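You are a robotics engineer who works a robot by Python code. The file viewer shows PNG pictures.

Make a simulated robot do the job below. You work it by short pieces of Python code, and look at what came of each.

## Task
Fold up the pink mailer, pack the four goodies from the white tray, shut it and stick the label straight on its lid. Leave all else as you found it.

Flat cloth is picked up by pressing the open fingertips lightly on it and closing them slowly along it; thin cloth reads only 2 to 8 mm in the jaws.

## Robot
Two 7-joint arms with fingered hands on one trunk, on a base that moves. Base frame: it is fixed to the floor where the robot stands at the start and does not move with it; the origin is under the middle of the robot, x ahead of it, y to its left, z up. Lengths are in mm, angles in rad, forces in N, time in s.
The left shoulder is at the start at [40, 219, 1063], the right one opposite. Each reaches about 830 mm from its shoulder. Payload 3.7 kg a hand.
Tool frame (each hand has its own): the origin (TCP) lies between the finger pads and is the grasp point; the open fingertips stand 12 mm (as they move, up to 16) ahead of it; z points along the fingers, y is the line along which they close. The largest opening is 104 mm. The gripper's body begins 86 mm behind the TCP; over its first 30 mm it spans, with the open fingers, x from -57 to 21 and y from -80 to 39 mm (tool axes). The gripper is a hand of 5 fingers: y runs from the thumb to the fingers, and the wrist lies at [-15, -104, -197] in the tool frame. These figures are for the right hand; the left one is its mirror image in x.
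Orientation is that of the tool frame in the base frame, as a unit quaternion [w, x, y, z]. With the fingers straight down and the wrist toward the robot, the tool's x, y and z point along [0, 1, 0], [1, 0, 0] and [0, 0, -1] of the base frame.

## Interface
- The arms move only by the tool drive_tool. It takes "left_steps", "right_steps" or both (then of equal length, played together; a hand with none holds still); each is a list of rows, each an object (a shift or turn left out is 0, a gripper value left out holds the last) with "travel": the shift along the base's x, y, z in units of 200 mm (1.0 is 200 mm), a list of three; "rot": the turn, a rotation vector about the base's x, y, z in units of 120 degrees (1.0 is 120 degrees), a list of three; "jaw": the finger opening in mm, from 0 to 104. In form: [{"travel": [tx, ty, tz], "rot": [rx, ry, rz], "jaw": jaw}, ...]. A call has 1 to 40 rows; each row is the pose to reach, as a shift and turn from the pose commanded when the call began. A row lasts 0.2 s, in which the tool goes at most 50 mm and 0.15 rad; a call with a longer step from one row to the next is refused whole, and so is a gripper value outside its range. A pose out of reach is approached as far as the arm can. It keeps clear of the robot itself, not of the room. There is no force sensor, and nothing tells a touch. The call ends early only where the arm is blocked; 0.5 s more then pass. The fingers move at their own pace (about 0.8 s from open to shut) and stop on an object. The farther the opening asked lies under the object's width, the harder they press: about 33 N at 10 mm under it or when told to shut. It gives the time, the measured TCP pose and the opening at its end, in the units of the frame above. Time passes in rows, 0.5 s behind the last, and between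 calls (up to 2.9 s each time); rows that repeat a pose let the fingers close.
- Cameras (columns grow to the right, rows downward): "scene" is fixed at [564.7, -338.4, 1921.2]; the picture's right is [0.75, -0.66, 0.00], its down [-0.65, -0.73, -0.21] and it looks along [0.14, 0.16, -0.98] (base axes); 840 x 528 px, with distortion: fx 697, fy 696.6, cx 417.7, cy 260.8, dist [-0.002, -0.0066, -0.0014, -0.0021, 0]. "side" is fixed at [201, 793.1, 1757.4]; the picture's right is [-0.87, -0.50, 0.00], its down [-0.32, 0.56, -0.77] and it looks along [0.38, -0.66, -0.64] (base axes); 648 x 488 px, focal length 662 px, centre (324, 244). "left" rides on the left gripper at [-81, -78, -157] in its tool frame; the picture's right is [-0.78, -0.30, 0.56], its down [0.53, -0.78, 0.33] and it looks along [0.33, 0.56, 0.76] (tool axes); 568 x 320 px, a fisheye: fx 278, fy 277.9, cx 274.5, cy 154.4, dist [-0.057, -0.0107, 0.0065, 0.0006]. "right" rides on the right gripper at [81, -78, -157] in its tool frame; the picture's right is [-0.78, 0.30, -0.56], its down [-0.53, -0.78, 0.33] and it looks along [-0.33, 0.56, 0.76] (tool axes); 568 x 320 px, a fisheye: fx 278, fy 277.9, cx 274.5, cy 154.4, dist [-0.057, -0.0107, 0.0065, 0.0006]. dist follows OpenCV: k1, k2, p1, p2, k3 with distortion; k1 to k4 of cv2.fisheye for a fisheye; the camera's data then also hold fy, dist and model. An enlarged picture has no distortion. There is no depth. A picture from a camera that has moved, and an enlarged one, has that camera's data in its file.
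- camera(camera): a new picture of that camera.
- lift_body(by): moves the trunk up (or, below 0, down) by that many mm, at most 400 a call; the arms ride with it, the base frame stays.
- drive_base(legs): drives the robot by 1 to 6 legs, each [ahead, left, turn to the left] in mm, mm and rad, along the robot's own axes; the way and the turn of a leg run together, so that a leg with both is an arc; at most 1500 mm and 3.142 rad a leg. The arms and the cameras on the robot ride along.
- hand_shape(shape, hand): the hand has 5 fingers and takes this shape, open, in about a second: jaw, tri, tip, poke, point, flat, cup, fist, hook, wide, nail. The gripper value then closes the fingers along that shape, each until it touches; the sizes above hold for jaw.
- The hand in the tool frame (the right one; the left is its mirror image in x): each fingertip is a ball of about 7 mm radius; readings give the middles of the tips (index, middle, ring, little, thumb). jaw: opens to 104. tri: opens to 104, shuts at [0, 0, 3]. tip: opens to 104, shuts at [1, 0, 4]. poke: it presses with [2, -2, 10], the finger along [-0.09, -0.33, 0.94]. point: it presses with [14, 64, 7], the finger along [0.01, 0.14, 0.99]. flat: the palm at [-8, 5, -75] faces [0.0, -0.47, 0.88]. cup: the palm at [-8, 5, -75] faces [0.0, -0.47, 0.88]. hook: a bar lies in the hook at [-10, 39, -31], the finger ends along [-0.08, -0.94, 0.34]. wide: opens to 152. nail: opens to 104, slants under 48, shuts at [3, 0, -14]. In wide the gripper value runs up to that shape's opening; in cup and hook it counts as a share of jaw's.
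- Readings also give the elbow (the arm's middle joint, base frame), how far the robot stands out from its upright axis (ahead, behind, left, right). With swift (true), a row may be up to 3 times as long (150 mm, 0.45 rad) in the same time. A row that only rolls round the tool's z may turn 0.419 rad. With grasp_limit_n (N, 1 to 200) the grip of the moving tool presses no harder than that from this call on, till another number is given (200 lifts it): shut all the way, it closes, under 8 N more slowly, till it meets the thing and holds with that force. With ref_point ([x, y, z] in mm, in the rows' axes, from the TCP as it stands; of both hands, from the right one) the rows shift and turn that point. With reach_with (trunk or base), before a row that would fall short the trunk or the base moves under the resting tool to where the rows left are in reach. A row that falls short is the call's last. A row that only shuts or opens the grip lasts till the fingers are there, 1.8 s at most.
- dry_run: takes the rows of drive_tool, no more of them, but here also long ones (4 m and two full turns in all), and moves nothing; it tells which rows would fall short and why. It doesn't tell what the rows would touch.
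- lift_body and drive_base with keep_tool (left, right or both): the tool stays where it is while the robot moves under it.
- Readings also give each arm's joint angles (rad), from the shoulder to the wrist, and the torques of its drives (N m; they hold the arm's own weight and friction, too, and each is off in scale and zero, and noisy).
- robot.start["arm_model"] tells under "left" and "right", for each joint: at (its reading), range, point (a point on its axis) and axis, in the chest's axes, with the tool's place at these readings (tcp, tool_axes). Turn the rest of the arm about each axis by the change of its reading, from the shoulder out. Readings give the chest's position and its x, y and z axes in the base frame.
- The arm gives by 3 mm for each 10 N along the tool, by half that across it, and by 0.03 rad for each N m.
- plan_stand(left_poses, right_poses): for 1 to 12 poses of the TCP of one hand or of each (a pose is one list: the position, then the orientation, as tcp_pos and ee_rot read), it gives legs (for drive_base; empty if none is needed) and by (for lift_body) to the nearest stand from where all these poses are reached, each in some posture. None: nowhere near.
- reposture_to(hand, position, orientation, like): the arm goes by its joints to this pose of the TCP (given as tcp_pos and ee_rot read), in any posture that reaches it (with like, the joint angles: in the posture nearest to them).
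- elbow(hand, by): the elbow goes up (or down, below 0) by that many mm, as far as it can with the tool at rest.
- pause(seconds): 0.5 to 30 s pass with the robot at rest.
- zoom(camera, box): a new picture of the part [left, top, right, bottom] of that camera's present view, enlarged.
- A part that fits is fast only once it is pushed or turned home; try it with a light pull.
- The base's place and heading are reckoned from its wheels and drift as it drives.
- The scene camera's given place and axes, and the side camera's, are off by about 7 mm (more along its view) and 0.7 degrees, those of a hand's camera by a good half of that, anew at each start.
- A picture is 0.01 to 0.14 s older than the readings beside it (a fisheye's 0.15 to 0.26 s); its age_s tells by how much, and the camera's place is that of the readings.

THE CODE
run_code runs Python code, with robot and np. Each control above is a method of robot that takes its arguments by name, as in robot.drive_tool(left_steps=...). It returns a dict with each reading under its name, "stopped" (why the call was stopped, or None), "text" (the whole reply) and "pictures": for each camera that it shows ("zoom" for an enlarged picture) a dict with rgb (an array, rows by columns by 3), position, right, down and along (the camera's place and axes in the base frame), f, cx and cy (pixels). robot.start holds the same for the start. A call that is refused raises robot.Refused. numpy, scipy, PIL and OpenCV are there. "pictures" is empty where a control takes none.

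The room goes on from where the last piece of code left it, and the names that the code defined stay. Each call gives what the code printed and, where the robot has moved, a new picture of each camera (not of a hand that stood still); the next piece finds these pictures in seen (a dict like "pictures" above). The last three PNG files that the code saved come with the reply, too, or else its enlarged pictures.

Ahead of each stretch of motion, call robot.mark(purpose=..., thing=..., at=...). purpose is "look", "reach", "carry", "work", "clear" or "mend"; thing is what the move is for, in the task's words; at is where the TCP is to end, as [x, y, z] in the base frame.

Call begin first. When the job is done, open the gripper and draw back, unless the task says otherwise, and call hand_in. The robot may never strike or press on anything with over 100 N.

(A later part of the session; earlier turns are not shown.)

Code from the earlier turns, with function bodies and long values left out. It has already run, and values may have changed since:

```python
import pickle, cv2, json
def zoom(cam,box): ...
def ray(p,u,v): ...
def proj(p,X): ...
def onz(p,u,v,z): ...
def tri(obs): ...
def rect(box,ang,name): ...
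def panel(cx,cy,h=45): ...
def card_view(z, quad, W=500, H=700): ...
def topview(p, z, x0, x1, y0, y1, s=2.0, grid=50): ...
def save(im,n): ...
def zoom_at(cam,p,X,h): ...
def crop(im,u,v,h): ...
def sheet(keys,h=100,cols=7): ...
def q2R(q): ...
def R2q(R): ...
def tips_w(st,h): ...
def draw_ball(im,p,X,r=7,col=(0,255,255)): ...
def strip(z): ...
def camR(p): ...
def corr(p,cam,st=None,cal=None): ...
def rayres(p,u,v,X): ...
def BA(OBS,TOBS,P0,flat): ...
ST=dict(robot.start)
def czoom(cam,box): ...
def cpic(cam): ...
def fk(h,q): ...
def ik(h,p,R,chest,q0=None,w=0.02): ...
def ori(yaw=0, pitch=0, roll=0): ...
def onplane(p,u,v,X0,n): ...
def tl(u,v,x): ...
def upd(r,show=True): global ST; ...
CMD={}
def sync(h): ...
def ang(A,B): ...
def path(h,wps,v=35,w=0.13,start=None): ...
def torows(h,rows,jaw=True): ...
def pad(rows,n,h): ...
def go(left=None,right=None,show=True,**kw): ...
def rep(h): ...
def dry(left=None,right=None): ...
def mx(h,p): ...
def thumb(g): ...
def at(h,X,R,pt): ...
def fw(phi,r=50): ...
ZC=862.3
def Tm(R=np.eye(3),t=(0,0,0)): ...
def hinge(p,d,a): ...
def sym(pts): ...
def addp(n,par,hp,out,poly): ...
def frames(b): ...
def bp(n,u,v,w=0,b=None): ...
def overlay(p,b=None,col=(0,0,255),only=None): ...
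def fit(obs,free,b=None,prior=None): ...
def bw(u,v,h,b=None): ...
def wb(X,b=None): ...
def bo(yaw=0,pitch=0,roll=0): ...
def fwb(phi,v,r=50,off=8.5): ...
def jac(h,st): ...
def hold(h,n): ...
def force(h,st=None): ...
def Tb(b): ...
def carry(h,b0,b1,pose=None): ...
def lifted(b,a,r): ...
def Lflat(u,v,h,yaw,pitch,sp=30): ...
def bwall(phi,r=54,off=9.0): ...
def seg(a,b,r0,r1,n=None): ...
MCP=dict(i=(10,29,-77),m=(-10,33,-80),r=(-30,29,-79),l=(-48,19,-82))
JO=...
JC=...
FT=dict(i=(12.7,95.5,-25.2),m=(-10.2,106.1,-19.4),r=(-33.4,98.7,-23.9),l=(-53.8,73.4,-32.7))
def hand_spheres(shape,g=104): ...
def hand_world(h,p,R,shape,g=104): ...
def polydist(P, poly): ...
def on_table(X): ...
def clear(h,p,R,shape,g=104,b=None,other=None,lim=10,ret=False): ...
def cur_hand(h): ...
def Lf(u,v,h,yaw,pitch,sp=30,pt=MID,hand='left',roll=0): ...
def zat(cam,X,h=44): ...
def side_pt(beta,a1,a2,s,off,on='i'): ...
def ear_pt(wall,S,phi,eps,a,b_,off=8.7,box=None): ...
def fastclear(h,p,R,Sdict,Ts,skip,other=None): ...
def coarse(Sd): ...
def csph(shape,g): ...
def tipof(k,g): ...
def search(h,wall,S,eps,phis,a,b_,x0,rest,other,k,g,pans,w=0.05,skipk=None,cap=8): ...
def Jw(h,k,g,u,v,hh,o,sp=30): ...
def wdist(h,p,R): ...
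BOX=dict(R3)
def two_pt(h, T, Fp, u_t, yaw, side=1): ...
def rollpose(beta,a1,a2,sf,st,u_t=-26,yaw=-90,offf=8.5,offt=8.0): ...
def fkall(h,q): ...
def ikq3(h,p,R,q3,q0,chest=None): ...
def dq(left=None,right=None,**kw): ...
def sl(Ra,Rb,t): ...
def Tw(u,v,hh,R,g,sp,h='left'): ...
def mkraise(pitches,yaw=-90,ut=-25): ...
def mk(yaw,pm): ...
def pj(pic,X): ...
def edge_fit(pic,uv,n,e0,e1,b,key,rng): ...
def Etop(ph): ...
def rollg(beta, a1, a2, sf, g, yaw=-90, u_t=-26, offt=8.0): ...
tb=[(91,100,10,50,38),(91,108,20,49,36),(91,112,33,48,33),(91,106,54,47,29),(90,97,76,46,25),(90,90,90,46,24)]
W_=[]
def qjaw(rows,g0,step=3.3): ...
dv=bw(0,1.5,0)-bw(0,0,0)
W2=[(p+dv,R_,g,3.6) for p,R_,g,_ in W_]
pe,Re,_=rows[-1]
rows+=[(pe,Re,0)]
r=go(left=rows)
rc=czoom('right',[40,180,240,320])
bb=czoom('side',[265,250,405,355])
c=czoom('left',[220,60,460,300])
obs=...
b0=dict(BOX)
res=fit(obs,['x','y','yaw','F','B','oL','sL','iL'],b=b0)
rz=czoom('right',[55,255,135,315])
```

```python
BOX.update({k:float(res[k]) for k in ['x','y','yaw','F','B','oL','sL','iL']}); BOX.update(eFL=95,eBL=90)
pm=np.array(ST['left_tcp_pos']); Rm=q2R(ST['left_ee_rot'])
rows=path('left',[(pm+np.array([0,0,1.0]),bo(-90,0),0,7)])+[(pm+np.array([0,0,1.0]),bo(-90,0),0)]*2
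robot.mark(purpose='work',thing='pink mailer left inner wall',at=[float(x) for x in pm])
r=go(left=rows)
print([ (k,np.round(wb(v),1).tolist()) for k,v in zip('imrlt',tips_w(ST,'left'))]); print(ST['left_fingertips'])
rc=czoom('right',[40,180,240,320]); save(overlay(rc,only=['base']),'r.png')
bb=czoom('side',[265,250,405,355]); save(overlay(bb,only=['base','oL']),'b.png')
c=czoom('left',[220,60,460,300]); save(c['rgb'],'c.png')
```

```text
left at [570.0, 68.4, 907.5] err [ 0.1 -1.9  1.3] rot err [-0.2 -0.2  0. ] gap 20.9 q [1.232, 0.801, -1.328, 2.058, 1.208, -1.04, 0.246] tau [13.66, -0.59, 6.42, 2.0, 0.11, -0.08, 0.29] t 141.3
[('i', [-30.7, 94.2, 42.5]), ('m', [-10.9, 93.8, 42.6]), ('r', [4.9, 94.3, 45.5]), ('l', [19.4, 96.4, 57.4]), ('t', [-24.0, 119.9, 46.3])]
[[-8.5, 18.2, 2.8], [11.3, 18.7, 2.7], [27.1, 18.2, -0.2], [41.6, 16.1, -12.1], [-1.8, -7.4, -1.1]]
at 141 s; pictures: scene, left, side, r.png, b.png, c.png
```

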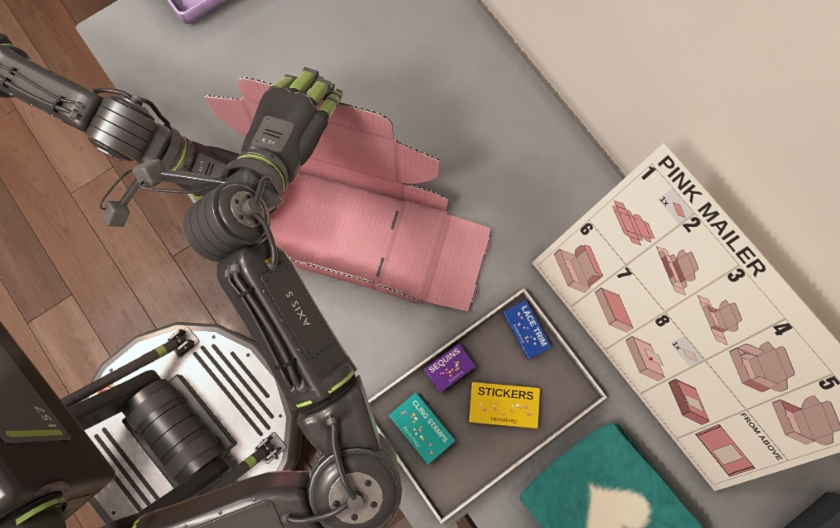

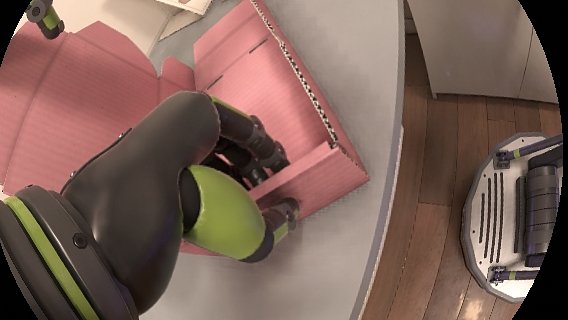

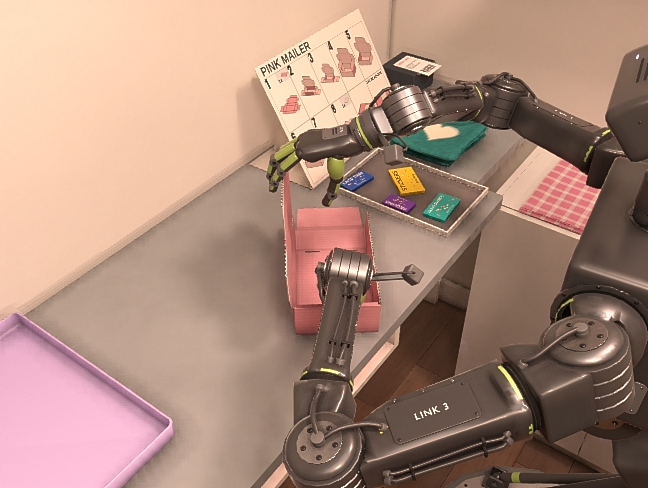

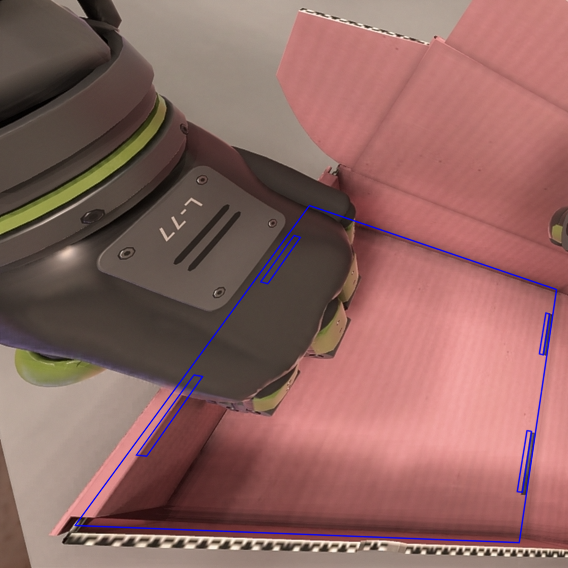

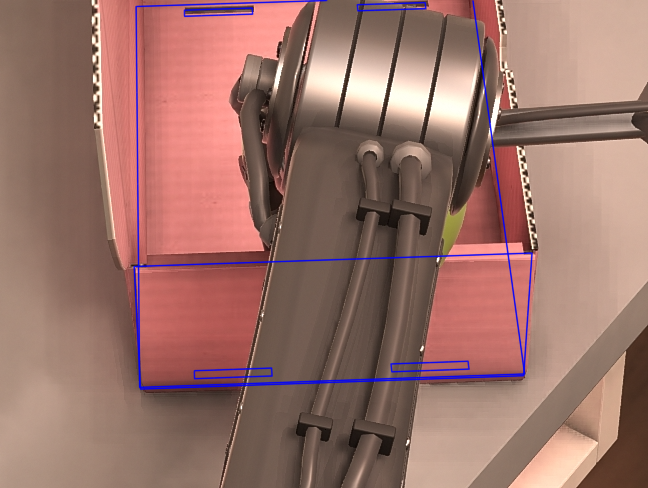

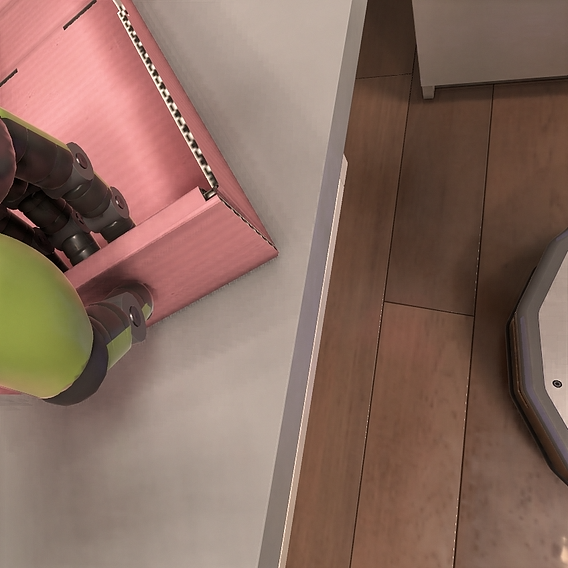

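```python
Rq=bo(-90,0); ut=-22
P1=bw(ut,100.5,45); P2=bw(ut,100.5,22.5); P3=bw(ut,109.5,22.5)
pc=CMD['left'][0]
rows=[(pc+(P1-pc)*0.3,Rq,30),(pc+(P1-pc)*0.7,Rq,30),(P1,Rq,30)]+path('left',[(P2,Rq,30,6)],start=(P1,Rq,30))+[(P2,Rq,30)]*2
print(dq(left=rows))
robot.mark(purpose='mend',thing='pink mailer left inner wall',at=[float(x) for x in P3])
r=go(left=rows)
print([ (k,np.round(wb(v),1).tolist()) for k,v in zip('imrlt',tips_w(ST,'left'))]); print(ST['left_fingertips'])
rc=czoom('right',[40,180,240,320]); save(overlay(rc,only=['base']),'r.png')
bb=czoom('side',[265,250,405,355]); save(overlay(bb,only=['base','oL']),'b.png')
c=czoom('left',[220,60,460,300]); save(c['rgb'],'c.png')
```

```text
every row is in reach
left at [576.1, 57.2, 886.6] err [-0.4 -1.2  1.8] rot err [-0.2 -0.3  0. ] gap 31.2 q [1.196, 0.75, -1.351, 2.009, 1.15, -1.014, 0.25] tau [12.42, 0.06, 5.63, 1.94, 0.09, -0.16, 0.25] t 143.6
[('i', [-30.4, 78.2, 20.6]), ('m', [-11.1, 78.6, 21.4]), ('r', [4.0, 77.8, 24.4]), ('l', [18.2, 79.2, 36.3]), ('t', [-24.8, 114.1, 24.7])]
[[-7.4, 21.5, 3.8], [11.9, 21.1, 3.0], [27.0, 21.9, 0.1], [41.2, 20.6, -11.8], [-1.8, -14.4, -0.5]]
at 144 s; pictures: scene, left, side, r.png, b.png, c.png
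```

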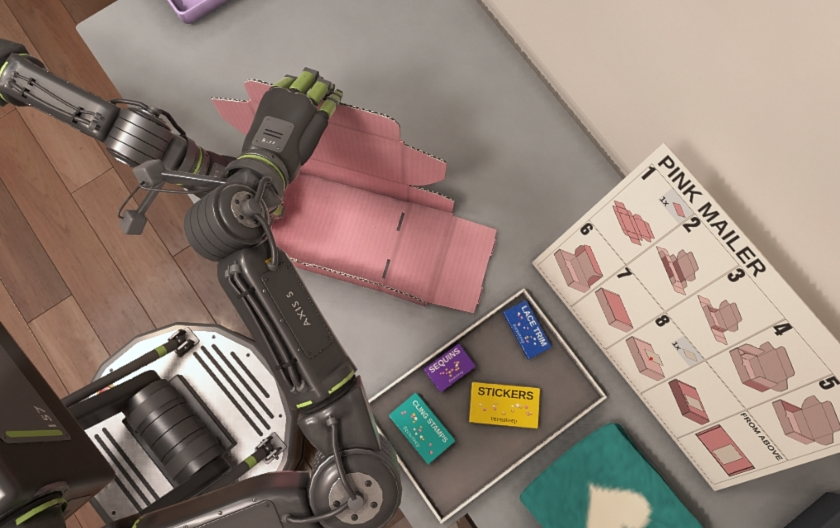

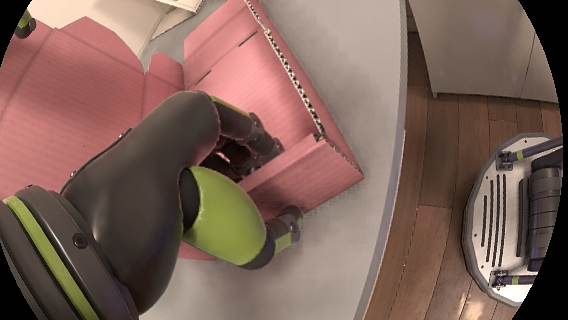

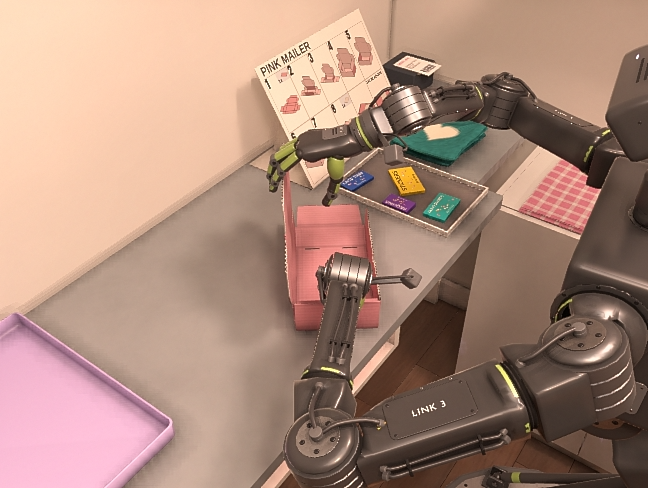

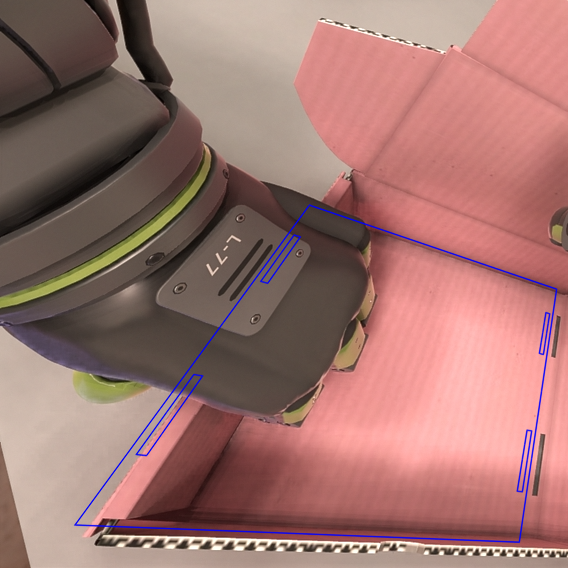

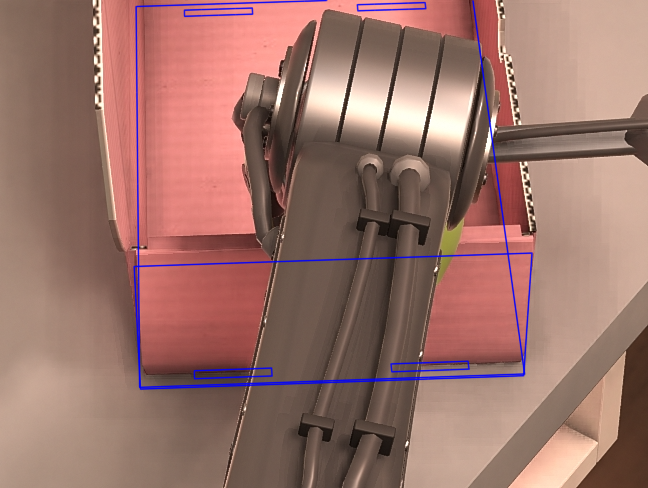

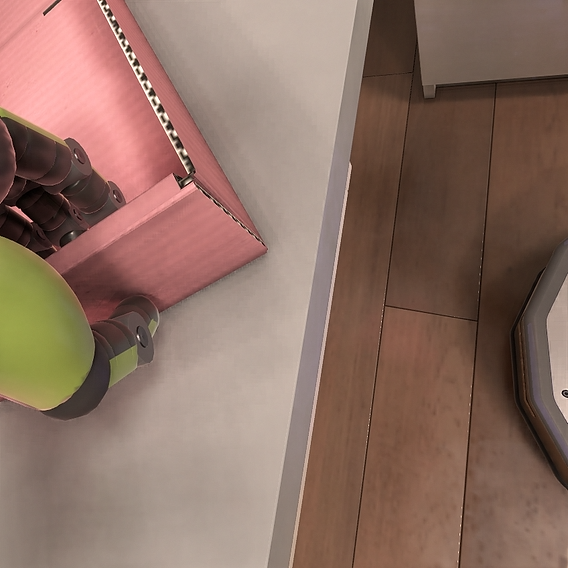

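```python
P3=bw(ut,103.5,23.5)
rows=[(P2+(P3-P2)*t,Rq,0) for t in (0.3,0.6,1,1,1)]
robot.mark(purpose='work',thing='pink mailer left inner wall',at=[float(x) for x in P3])
r=go(left=rows)
print([ (k,np.round(wb(v),1).tolist()) for k,v in zip('imrlt',tips_w(ST,'left'))]); print(ST['left_fingertips'])
print([k for k in r.keys() if k not in ST.keys()], r['text'][-300:])
rc=czoom('right',[40,180,240,320]); save(overlay(rc,only=['base']),'r.png')
bb=czoom('side',[265,250,405,355]); save(overlay(bb,only=['base','oL']),'b.png')
c=czoom('left',[220,60,460,300]); save(c['rgb'],'c.png')
```

```text
left at [573.8, 59.6, 885.9] err [-1.1 -1.3  0.1] rot err [-0.1 -0.1 -0.2] gap 13.5 q [1.194, 0.763, -1.349, 2.012, 1.161, -1.012, 0.239] tau [14.03, -0.34, 6.73, 2.42, 0.1, 0.2, 0.32] t 145.3
[('i', [-33.5, 89.9, 19.0]), ('m', [-12.5, 89.8, 20.7]), ('r', [2.8, 89.0, 24.3]), ('l', [19.2, 90.6, 35.5]), ('t', [-26.5, 108.2, 25.1])]
[[-9.8, 13.1, 4.6], [11.2, 13.1, 2.9], [26.5, 13.9, -0.6], [42.9, 12.3, -11.8], [-2.9, -5.2, -1.5]]
['text', 'pictures'] low a turn about the tool's z of: [2.094, -2.618]
trunk travel left (down, up): [-392.0, 79.0]
robot x, y, heading: [139.5, -2.0, -0.003]
stands out: [615.0, 350.0, 493.0, 407.0]
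chest position: [142.5, 0.2, 1153.4]
chest axes: [[1.0, -0.0036, -0.0023], [0.0036, 1.0, -0.0005], [0.0023, 0.0005, 1.0]]
at 145 s; pictures: scene, left, side, r.png, b.png, c.png
```

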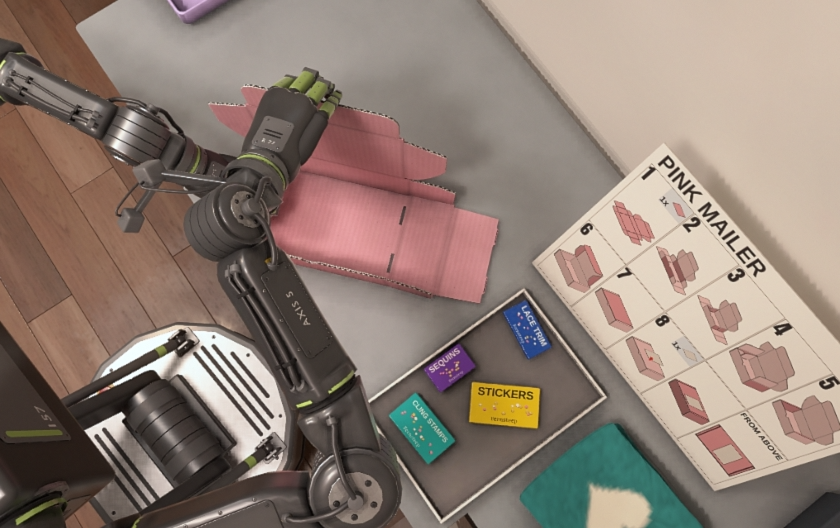

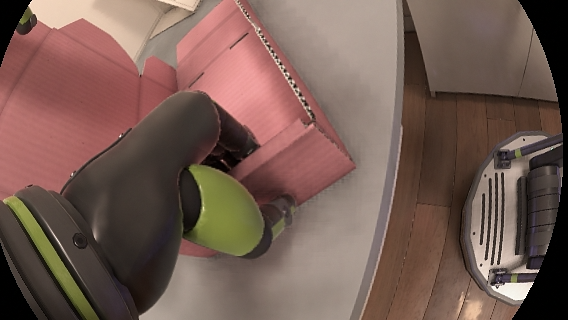

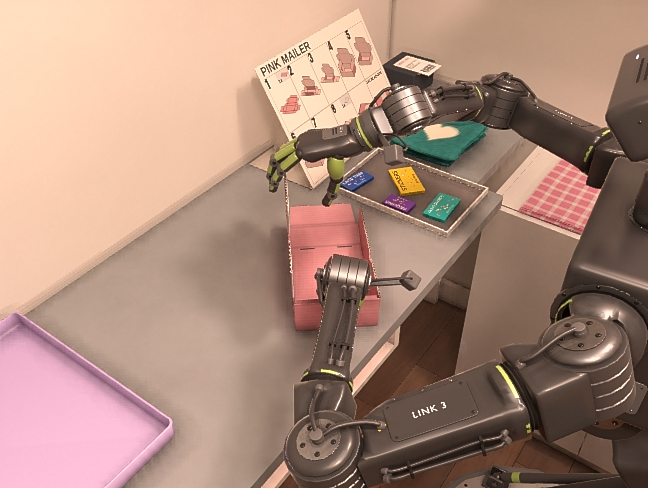

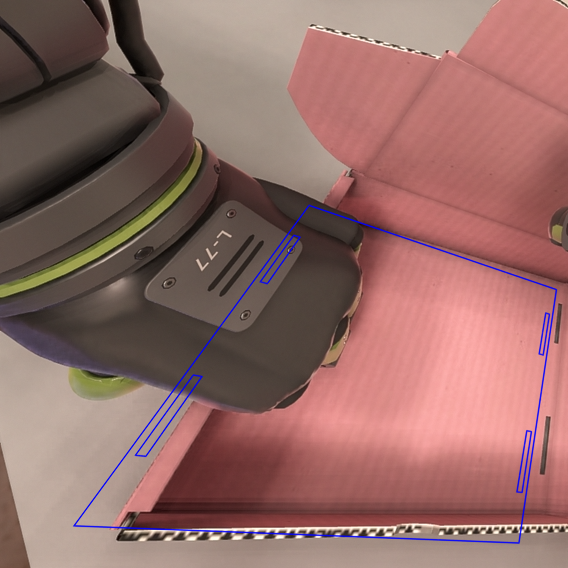

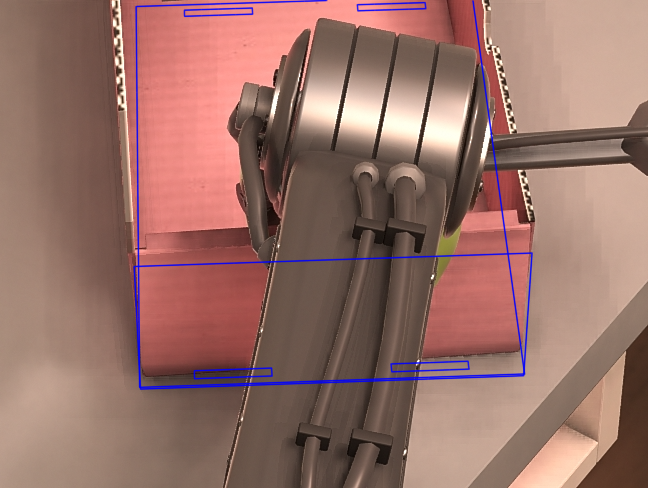

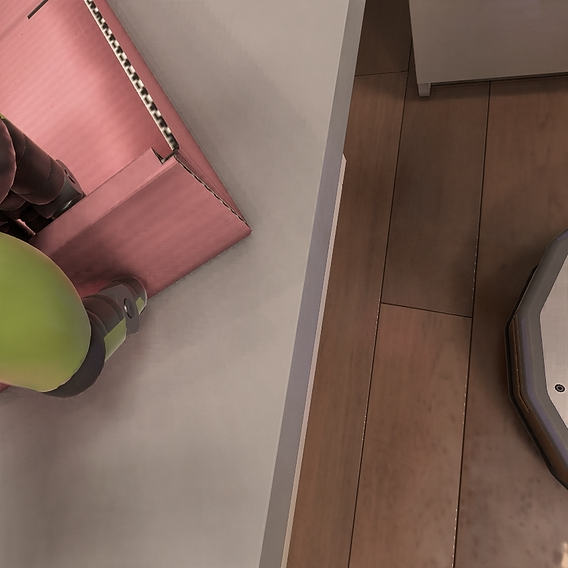

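```python
rc=czoom('right',[70,270,130,320]); save(rc['rgb'],'r.png')
bb=czoom('side',[280,275,390,345]); save(bb['rgb'],'b.png')
c=czoom('left',[270,90,380,200]); save(c['rgb'],'c.png')
```

```text
at 145 s; pictures: r.png, b.png, c.png
```

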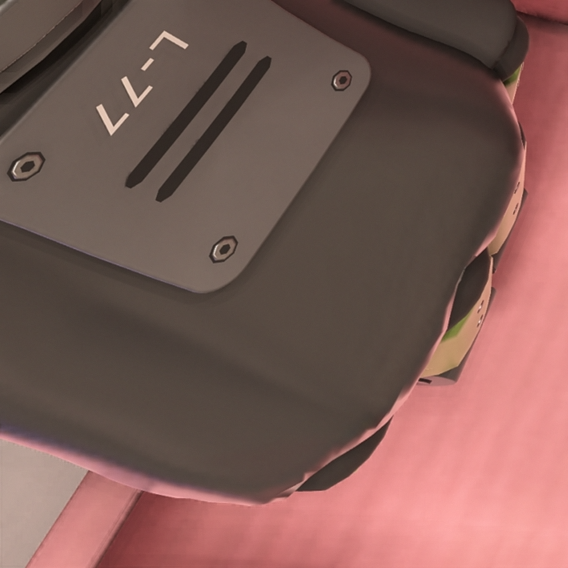

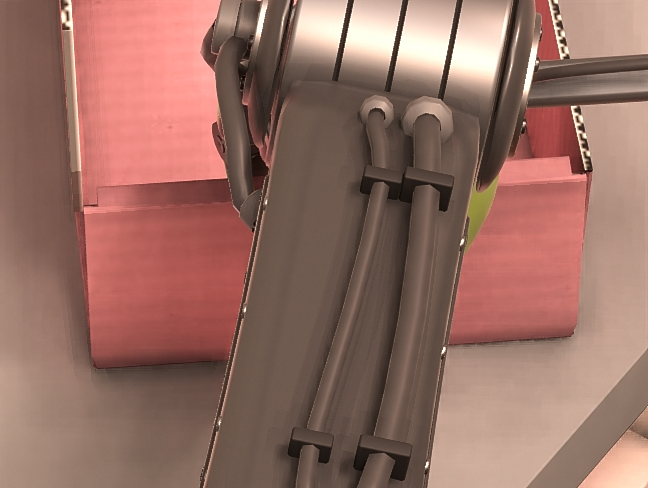

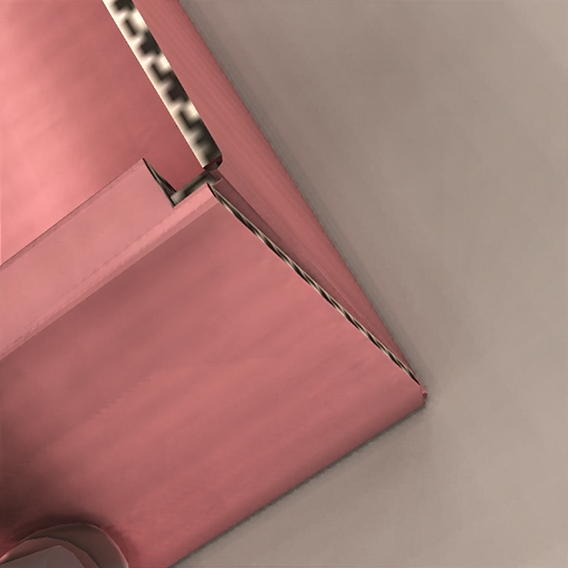

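```python
s1=czoom('scene',[370,170,510,320]); save(s1['rgb'],'s.png')
obs=[(bb,586,174,'oL',(-75.7,185)),(bb,82,207,'oL',(75.7,185)),(bb,93,367,'oL',(75.7,116)),(bb,574,335,'oL',(-75.7,116)),(bb,590,168,'F',(-142.4,113.5)),
(bb,569,156,'iL',(-71,193)),(bb,97,187,'iL',(71,193)),
(c,208,184,'oL',(-75.7,185)),(c,426,401,'oL',(-75.7,116)),(c,143,158,'iL',(-71,193)),(c,215,163,'F',(-142.4,113.5))]
b0=dict(BOX); b0.update(B=88,F=90,sL=80,iL=100,x=655,y=-20)
res=fit(obs,['x','y','yaw','F','oL','sL'],b=b0)
save(overlay(s1,res),'s2.png'); save(overlay(c,res),'c2.png')
print([ (k,np.round(wb(v,res),1).tolist()) for k,v in zip('imrlt',tips_w(ST,'left'))])
```

```text
{'x': np.float64(660.5), 'y': np.float64(-21.0), 'yaw': np.float64(35.5), 'F': np.float64(87.9), 'oL': np.float64(90.5), 'sL': np.float64(34.1)} res [1.7 0.3 1.1 2.  2.5 1.5 0.4 4.  4.8 3.2 5.5]
[('i', [-34.3, 103.5, 19.0]), ('m', [-13.3, 102.2, 20.7]), ('r', [1.9, 100.5, 24.3]), ('l', [18.3, 101.1, 35.5]), ('t', [-26.3, 121.4, 25.1])]
at 145 s; pictures: s.png, s2.png, c2.png
```

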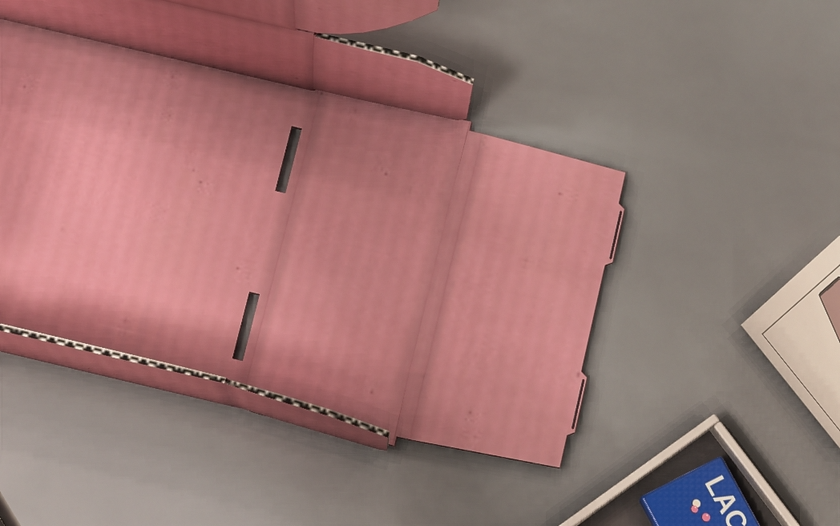

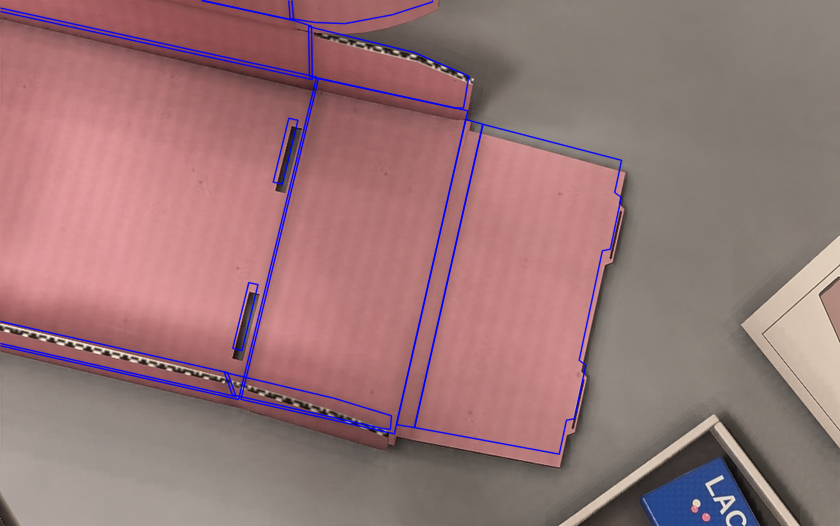

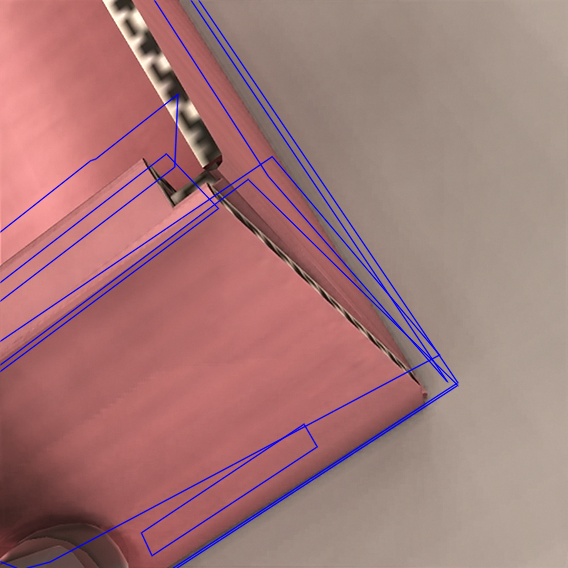

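```python
obs2=obs+[(s1,626,172,'iR',(68.4,-257.2)),(s1,561,467,'iR',(-68.4,-257.2)),(s1,296,128,'base',(52.5,-109.3)),(s1,238,359,'base',(-52.5,-109.3))]
res=fit(obs2,['x','y','yaw','F','oL','sL','pitch','roll','z'],b=res)
res0=fit(obs2,['x','y','yaw','F','oL','sL'],b={**res,'pitch':0,'roll':0,'z':ZC})
pc,Rc,_=CMD['left']
rows=[(pc+np.array([0,0,-d]),Rc,0) for d in (4,8,12,14,14)]
robot.mark(purpose='work',thing='pink mailer left inner wall tabs',at=[float(x) for x in rows[-1][0]])
r=go(left=rows); print(ST['left_fingertips'])
bb=czoom('side',[280,275,390,345]); save(bb['rgb'],'b.png')
c=czoom('left',[270,90,380,200]); save(c['rgb'],'c.png')
rc=czoom('right',[40,180,240,320]); save(rc['rgb'],'r.png')
```

```text
{'x': np.float64(659.9), 'y': np.float64(-23.7), 'yaw': np.float64(34.8), 'F': np.float64(87.6), 'oL': np.float64(89.0), 'sL': np.float64(33.6), 'pitch': np.float64(0.7), 'roll': np.float64(0.1), 'z': np.float64(862.1)} res [1.7 0.4 1.9 3.2 1.5 1.5 0.5 3.8 5.4 3.1 4.7 0.8 1.2 1.5 2.8]
{'x': np.float64(660.2), 'y': np.float64(-23.6), 'yaw': np.float64(34.8), 'F': np.float64(87.9), 'oL': np.float64(89.0), 'sL': np.float64(32.8)} res [1.1 0.6 2.7 2.8 1.9 0.8 0.6 4.5 5.1 3.9 5.1 0.4 1.2 1.  2.9]
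left at [574.8, 58.8, 884.9] err [-0.1 -2.1 13.1] rot err [-0.5 -0.5 -0.1] gap 13.4 q [1.183, 0.761, -1.349, 2.011, 1.147, -1.002, 0.239] tau [6.94, -0.56, 1.07, 0.02, -0.47, -0.53, 0.27] t 146.5
[[-5.0, 12.9, 3.0], [11.2, 13.1, 2.9], [26.5, 13.6, -1.4], [41.9, 11.9, -12.2], [-2.1, -5.0, -0.8]]
at 147 s; pictures: scene, side, b.png, c.png, r.png
```

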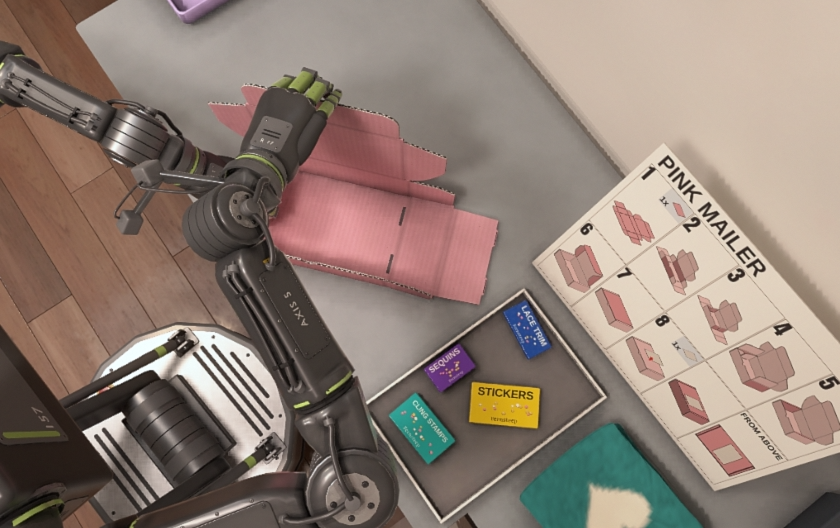

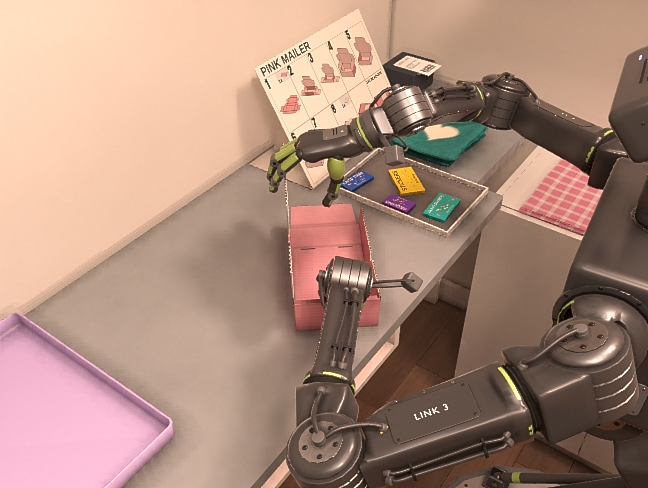

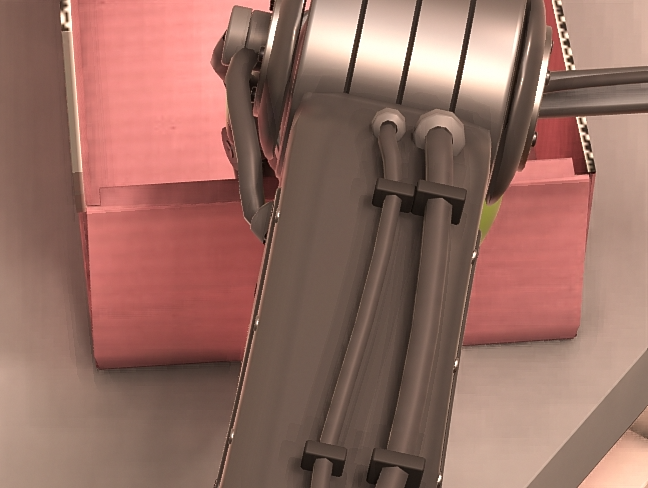

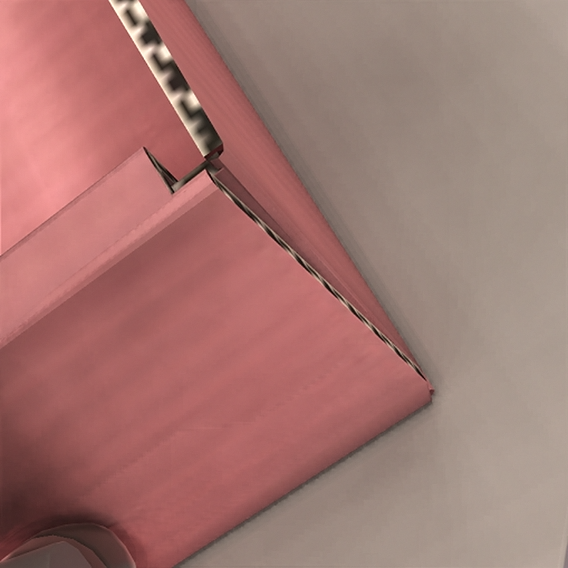

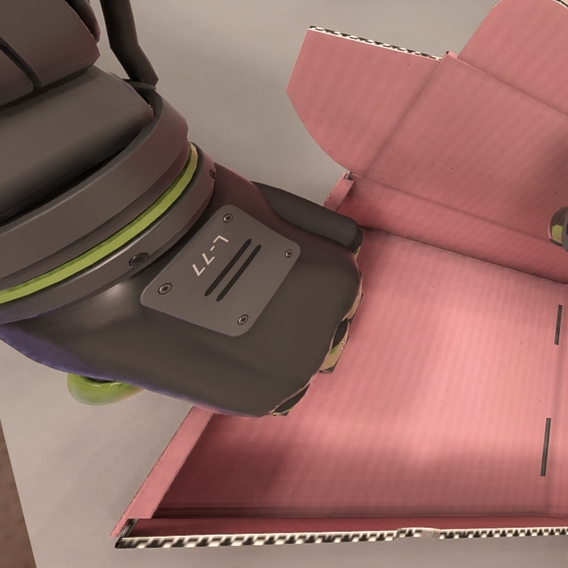

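```python
BOX.update({k:float(res0[k]) for k in ['x','y','yaw','F']}); BOX.update(oL=90,sL=90,iL=90,eFL=90,eBL=90,B=88,lid=0)
Xc=bw(-73,112,68)
zl=zat('left',Xc,h=22); zs=zat('side',Xc,h=14); zr=zat('right',Xc+np.array([0,0,0]),h=22)
ims=[cv2.resize(np.ascontiguousarray(z['rgb']),None,fx=1,fy=1) for z in (zl,zs,zr)]
for z,n in zip((zl,zs,zr),'abc'): save(z['rgb'],n+'.png'); print(z['rgb'].shape, pj(z,Xc), [np.round(pj(z,Xc+d)-pj(z,Xc),1) for d in (bw(1,0,0)-bw(0,0,0),bw(0,1,0)-bw(0,0,0),np.array([0,0,1.]))])
```

```text
(568, 568, 3) [284.2 288.2] [array([-12.6,   9.5]), array([ 6.3, 10.8]), array([-7.4, -6.7])]
(488, 648, 3) [337.9 250.7] [array([-8.9,  0.6]), array([1.3, 6.3]), array([ 0.4, -6.4])]
(568, 568, 3) [124.7 720.8] [array([  6.9, -11.1]), array([-8.9,  0.1]), array([-0.1,  0.2])]
at 147 s; pictures: a.png, b.png, c.png
```

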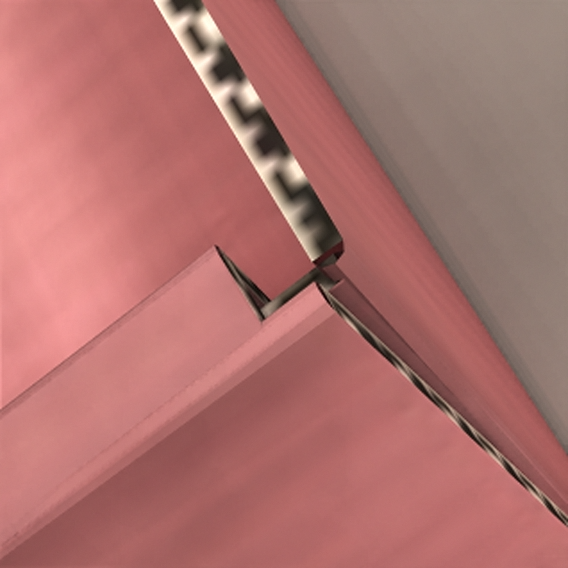

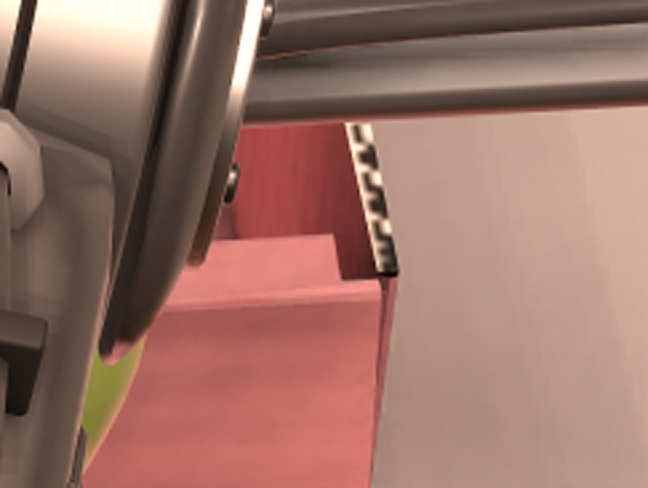

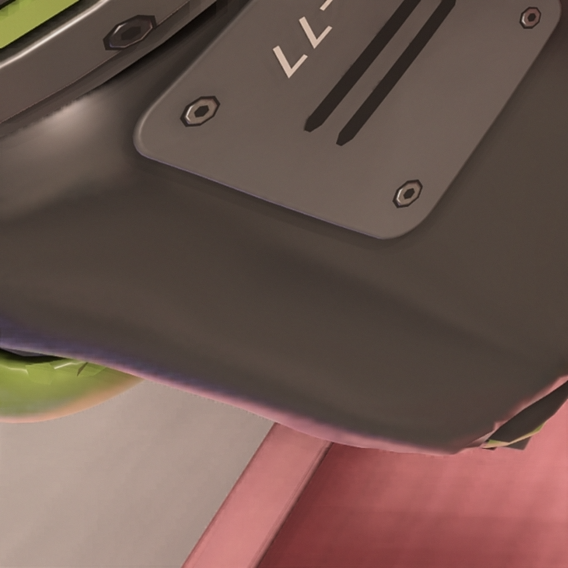

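```python
robot.mark(purpose='reach',thing='pink mailer right ears',at=[float(x) for x in bw(0,-176,28)])
r=robot.hand_shape(shape='wide',hand='right'); upd(r); CMD['right'][2]=152
print(ST['right_fingertips'],ST['right_finger_gap'])
print(JO,JC,MCP,FT)
S_=hand_spheres('jaw',48); 
for k in S_: print(k,np.round(S_[k]).tolist())
s1=czoom('scene',[370,150,510,320]); save(overlay(s1),'s.png')
bb=czoom('side',[265,160,405,345]); save(overlay(bb),'b.png')
```

```text
left [574.8, 58.8, 884.8] [0.005, 0.961, 0.277, 0.003] gap 13.4 q [1.183, 0.761, -1.349, 2.012, 1.147, -1.002, 0.239]
right [689.7, 27.5, 1102.9] [0.095, 0.49, 0.851, 0.163] gap 150.3 q [1.567, 0.45, -1.257, 1.808, 0.881, -1.171, 0.88]
[[5.5, 82.6, -14.2], [-11.4, 81.4, -12.8], [-27.8, 79.9, -14.3], [-45.2, 75.0, -34.3], [0.0, -82.8, -14.1]] 150.3
{'i': [(8, 44, -38), (7, 52, -15), (6.5, 58, 3.2)], 'm': [(-11, 62, -44), (-11, 64, -15), (-11, 58.5, 4)], 'r': [(-29, 56, -44), (-28, 61, -18), (-28, 59, 0)], 'l': [(-46, 40, -55), (-44, 50, -36), (-43, 57, -19)], 't': [(0, -45, -50), (0, -54, -19), (0, -59, 2)]} {'i': [(8, 29, -31), (7, 20, -8), (6, 7, 4)], 'm': [(-11, 44, -28), (-11, 28, -5), (-11, 7, 4)], 'r': [(-28, 40, -30), (-27, 26, -8), (-27, 8, 0)], 'l': [(-45, 30, -45), (-43, 22, -25), (-42, 10, -12)], 't': [(0, -31, -48), (0, -20, -17), (0, -8, 3)]} {'i': (10, 29, -77), 'm': (-10, 33, -80), 'r': (-30, 29, -79), 'l': (-48, 19, -82)} {'i': (12.7, 95.5, -25.2), 'm': (-10.2, 106.1, -19.4), 'r': (-33.4, 98.7, -23.9), 'l': (-53.8, 73.4, -32.7)}
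i [[10.0, 29.0, -77.0, 10.0], [10.0, 30.0, -73.0, 10.0], [10.0, 30.0, -68.0, 10.0], [9.0, 31.0, -64.0, 10.0], [9.0, 32.0, -60.0, 10.0], [9.0, 32.0, -56.0, 10.0], [9.0, 33.0, -51.0, 10.0], [9.0, 34.0, -47.0, 10.0], [8.0, 35.0, -43.0, 10.0], [8.0, 35.0, -39.0, 10.0], [8.0, 36.0, -34.0, 10.0], [8.0, 36.0, -34.0, 10.0], [8.0, 36.0, -30.0, 9.0], [8.0, 35.0, -25.0, 9.0], [7.0, 35.0, -20.0, 9.0], [7.0, 35.0, -16.0, 9.0], [7.0, 35.0, -11.0, 8.0], [7.0, 35.0, -11.0, 8.0], [7.0, 33.0, -6.0, 8.0], [6.0, 32.0, -1.0, 8.0], [6.0, 31.0, 4.0, 7.0]]
m [[-10.0, 33.0, -80.0, 10.0], [-10.0, 35.0, -76.0, 10.0], [-10.0, 36.0, -73.0, 10.0], [-10.0, 38.0, -69.0, 10.0], [-10.0, 39.0, -65.0, 10.0], [-10.0, 41.0, -61.0, 10.0], [-10.0, 43.0, -58.0, 10.0], [-11.0, 44.0, -54.0, 10.0], [-11.0, 46.0, -50.0, 10.0], [-11.0, 47.0, -47.0, 10.0], [-11.0, 49.0, -43.0, 10.0], [-11.0, 51.0, -39.0, 10.0], [-11.0, 52.0, -35.0, 10.0], [-11.0, 52.0, -35.0, 10.0], [-11.0, 51.0, -31.0, 9.0], [-11.0, 50.0, -27.0, 9.0], [-11.0, 48.0, -22.0, 9.0], [-11.0, 47.0, -18.0, 9.0], [-11.0, 46.0, -14.0, 9.0], [-11.0, 45.0, -10.0, 8.0], [-11.0, 45.0, -10.0, 8.0], [-11.0, 41.0, -6.0, 8.0], [-11.0, 38.0, -3.0, 8.0], [-11.0, 34.0, 1.0, 8.0], [-11.0, 31.0, 4.0, 7.0]]
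r [[-30.0, 29.0, -79.0, 10.0], [-30.0, 31.0, -75.0, 10.0], [-30.0, 32.0, -71.0, 10.0], [-30.0, 34.0, -67.0, 10.0], [-29.0, 36.0, -64.0, 10.0], [-29.0, 37.0, -60.0, 10.0], [-29.0, 39.0, -56.0, 10.0], [-29.0, 41.0, -52.0, 10.0], [-29.0, 42.0, -48.0, 10.0], [-29.0, 44.0, -44.0, 10.0], [-29.0, 46.0, -40.0, 10.0], [-28.0, 47.0, -36.0, 10.0], [-28.0, 47.0, -36.0, 10.0], [-28.0, 47.0, -32.0, 9.0], [-28.0, 46.0, -29.0, 9.0], [-28.0, 45.0, -25.0, 9.0], [-28.0, 44.0, -21.0, 9.0], [-28.0, 43.0, -17.0, 9.0], [-27.0, 42.0, -13.0, 8.0], [-27.0, 42.0, -13.0, 8.0], [-27.0, 40.0, -9.0, 8.0], [-27.0, 37.0, -6.0, 8.0], [-27.0, 34.0, -3.0, 8.0], [-27.0, 32.0, 0.0, 7.0]]
l [[-48.0, 19.0, -82.0, 10.0], [-48.0, 21.0, -78.0, 10.0], [-47.0, 22.0, -75.0, 10.0], [-47.0, 24.0, -71.0, 10.0], [-47.0, 26.0, -68.0, 10.0], [-47.0, 28.0, -64.0, 10.0], [-46.0, 29.0, -60.0, 10.0], [-46.0, 31.0, -57.0, 10.0], [-46.0, 33.0, -53.0, 10.0], [-45.0, 35.0, -50.0, 10.0], [-45.0, 35.0, -50.0, 10.0], [-45.0, 35.0, -45.0, 9.0], [-44.0, 35.0, -40.0, 9.0], [-44.0, 35.0, -35.0, 9.0], [-43.0, 35.0, -30.0, 8.0], [-43.0, 35.0, -30.0, 8.0], [-43.0, 34.0, -25.0, 8.0], [-43.0, 33.0, -20.0, 8.0], [-42.0, 32.0, -15.0, 7.0]]
t [[0.0, -37.0, -49.0, 11.0], [0.0, -37.0, -44.0, 11.0], [0.0, -37.0, -40.0, 11.0], [0.0, -37.0, -36.0, 10.0], [0.0, -36.0, -31.0, 10.0], [0.0, -36.0, -27.0, 10.0], [0.0, -36.0, -22.0, 10.0], [0.0, -36.0, -18.0, 10.0], [0.0, -36.0, -18.0, 10.0], [0.0, -35.0, -14.0, 9.0], [0.0, -34.0, -10.0, 9.0], [0.0, -33.0, -6.0, 8.0], [0.0, -32.0, -2.0, 8.0], [0.0, -32.0, 3.0, 8.0]]
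thenar [[0.0, -28.0, -92.0, 16.0], [0.0, -29.0, -88.0, 16.0], [0.0, -30.0, -83.0, 16.0], [0.0, -31.0, -79.0, 16.0], [0.0, -32.0, -74.0, 16.0], [0.0, -33.0, -70.0, 16.0], [0.0, -34.0, -65.0, 16.0], [0.0, -35.0, -61.0, 16.0]]
palm [[10.0, 29.0, -77.0, 13.0], [9.0, 23.0, -81.0, 14.0], [7.0, 16.0, -84.0, 14.0], [6.0, 10.0, -88.0, 15.0], [4.0, 3.0, -92.0, 15.0], [3.0, -3.0, -96.0, 16.0], [1.0, -10.0, -99.0, 16.0], [-0.0, -16.0, -103.0, 17.0], [-2.0, -23.0, -107.0, 17.0], [-3.0, -29.0, -111.0, 18.0], [-5.0, -36.0, -114.0, 18.0], [-6.0, -42.0, -118.0, 19.0], [-10.0, 33.0, -80.0, 13.0], [-10.0, 26.0, -83.0, 14.0], [-11.0, 19.0, -87.0, 14.0], [-11.0, 13.0, -90.0, 15.0], [-11.0, 6.0, -94.0, 15.0], [-11.0, -1.0, -97.0, 16.0], [-12.0, -8.0, -101.0, 16.0], [-12.0, -15.0, -104.0, 17.0], [-12.0, -22.0, -108.0, 17.0], [-13.0, -28.0, -111.0, 18.0], [-13.0, -35.0, -115.0, 18.0], [-13.0, -42.0, -118.0, 19.0], [-30.0, 29.0, -79.0, 13.0], [-29.0, 23.0, -83.0, 14.0], [-28.0, 16.0, -86.0, 14.0], [-27.0, 10.0, -90.0, 15.0], [-26.0, 3.0, -93.0, 15.0], [-26.0, -3.0, -97.0, 16.0], [-25.0, -10.0, -100.0, 16.0], [-24.0, -16.0, -104.0, 17.0], [-23.0, -23.0, -107.0, 17.0], [-22.0, -29.0, -111.0, 18.0], [-21.0, -36.0, -114.0, 18.0], [-20.0, -42.0, -118.0, 19.0], [-48.0, 19.0, -82.0, 13.0], [-46.0, 13.0, -85.0, 14.0], [-44.0, 8.0, -89.0, 14.0], [-42.0, 2.0, -92.0, 15.0], [-40.0, -3.0, -95.0, 15.0], [-38.0, -9.0, -98.0, 16.0], [-36.0, -14.0, -102.0, 16.0], [-34.0, -20.0, -105.0, 17.0], [-32.0, -25.0, -108.0, 17.0], [-30.0, -31.0, -111.0, 18.0], [-28.0, -36.0, -115.0, 18.0], [-27.0, -42.0, -118.0, 19.0]]
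wrist [[-15.0, -60.0, -138.0, 38.0], [-15.0, -80.0, -165.0, 36.0], [-15.0, -104.0, -197.0, 56.0]]
cam [[90.0, -86.0, -168.0, 24.0]]
at 147 s; pictures: scene, right, side, s.png, b.png
```

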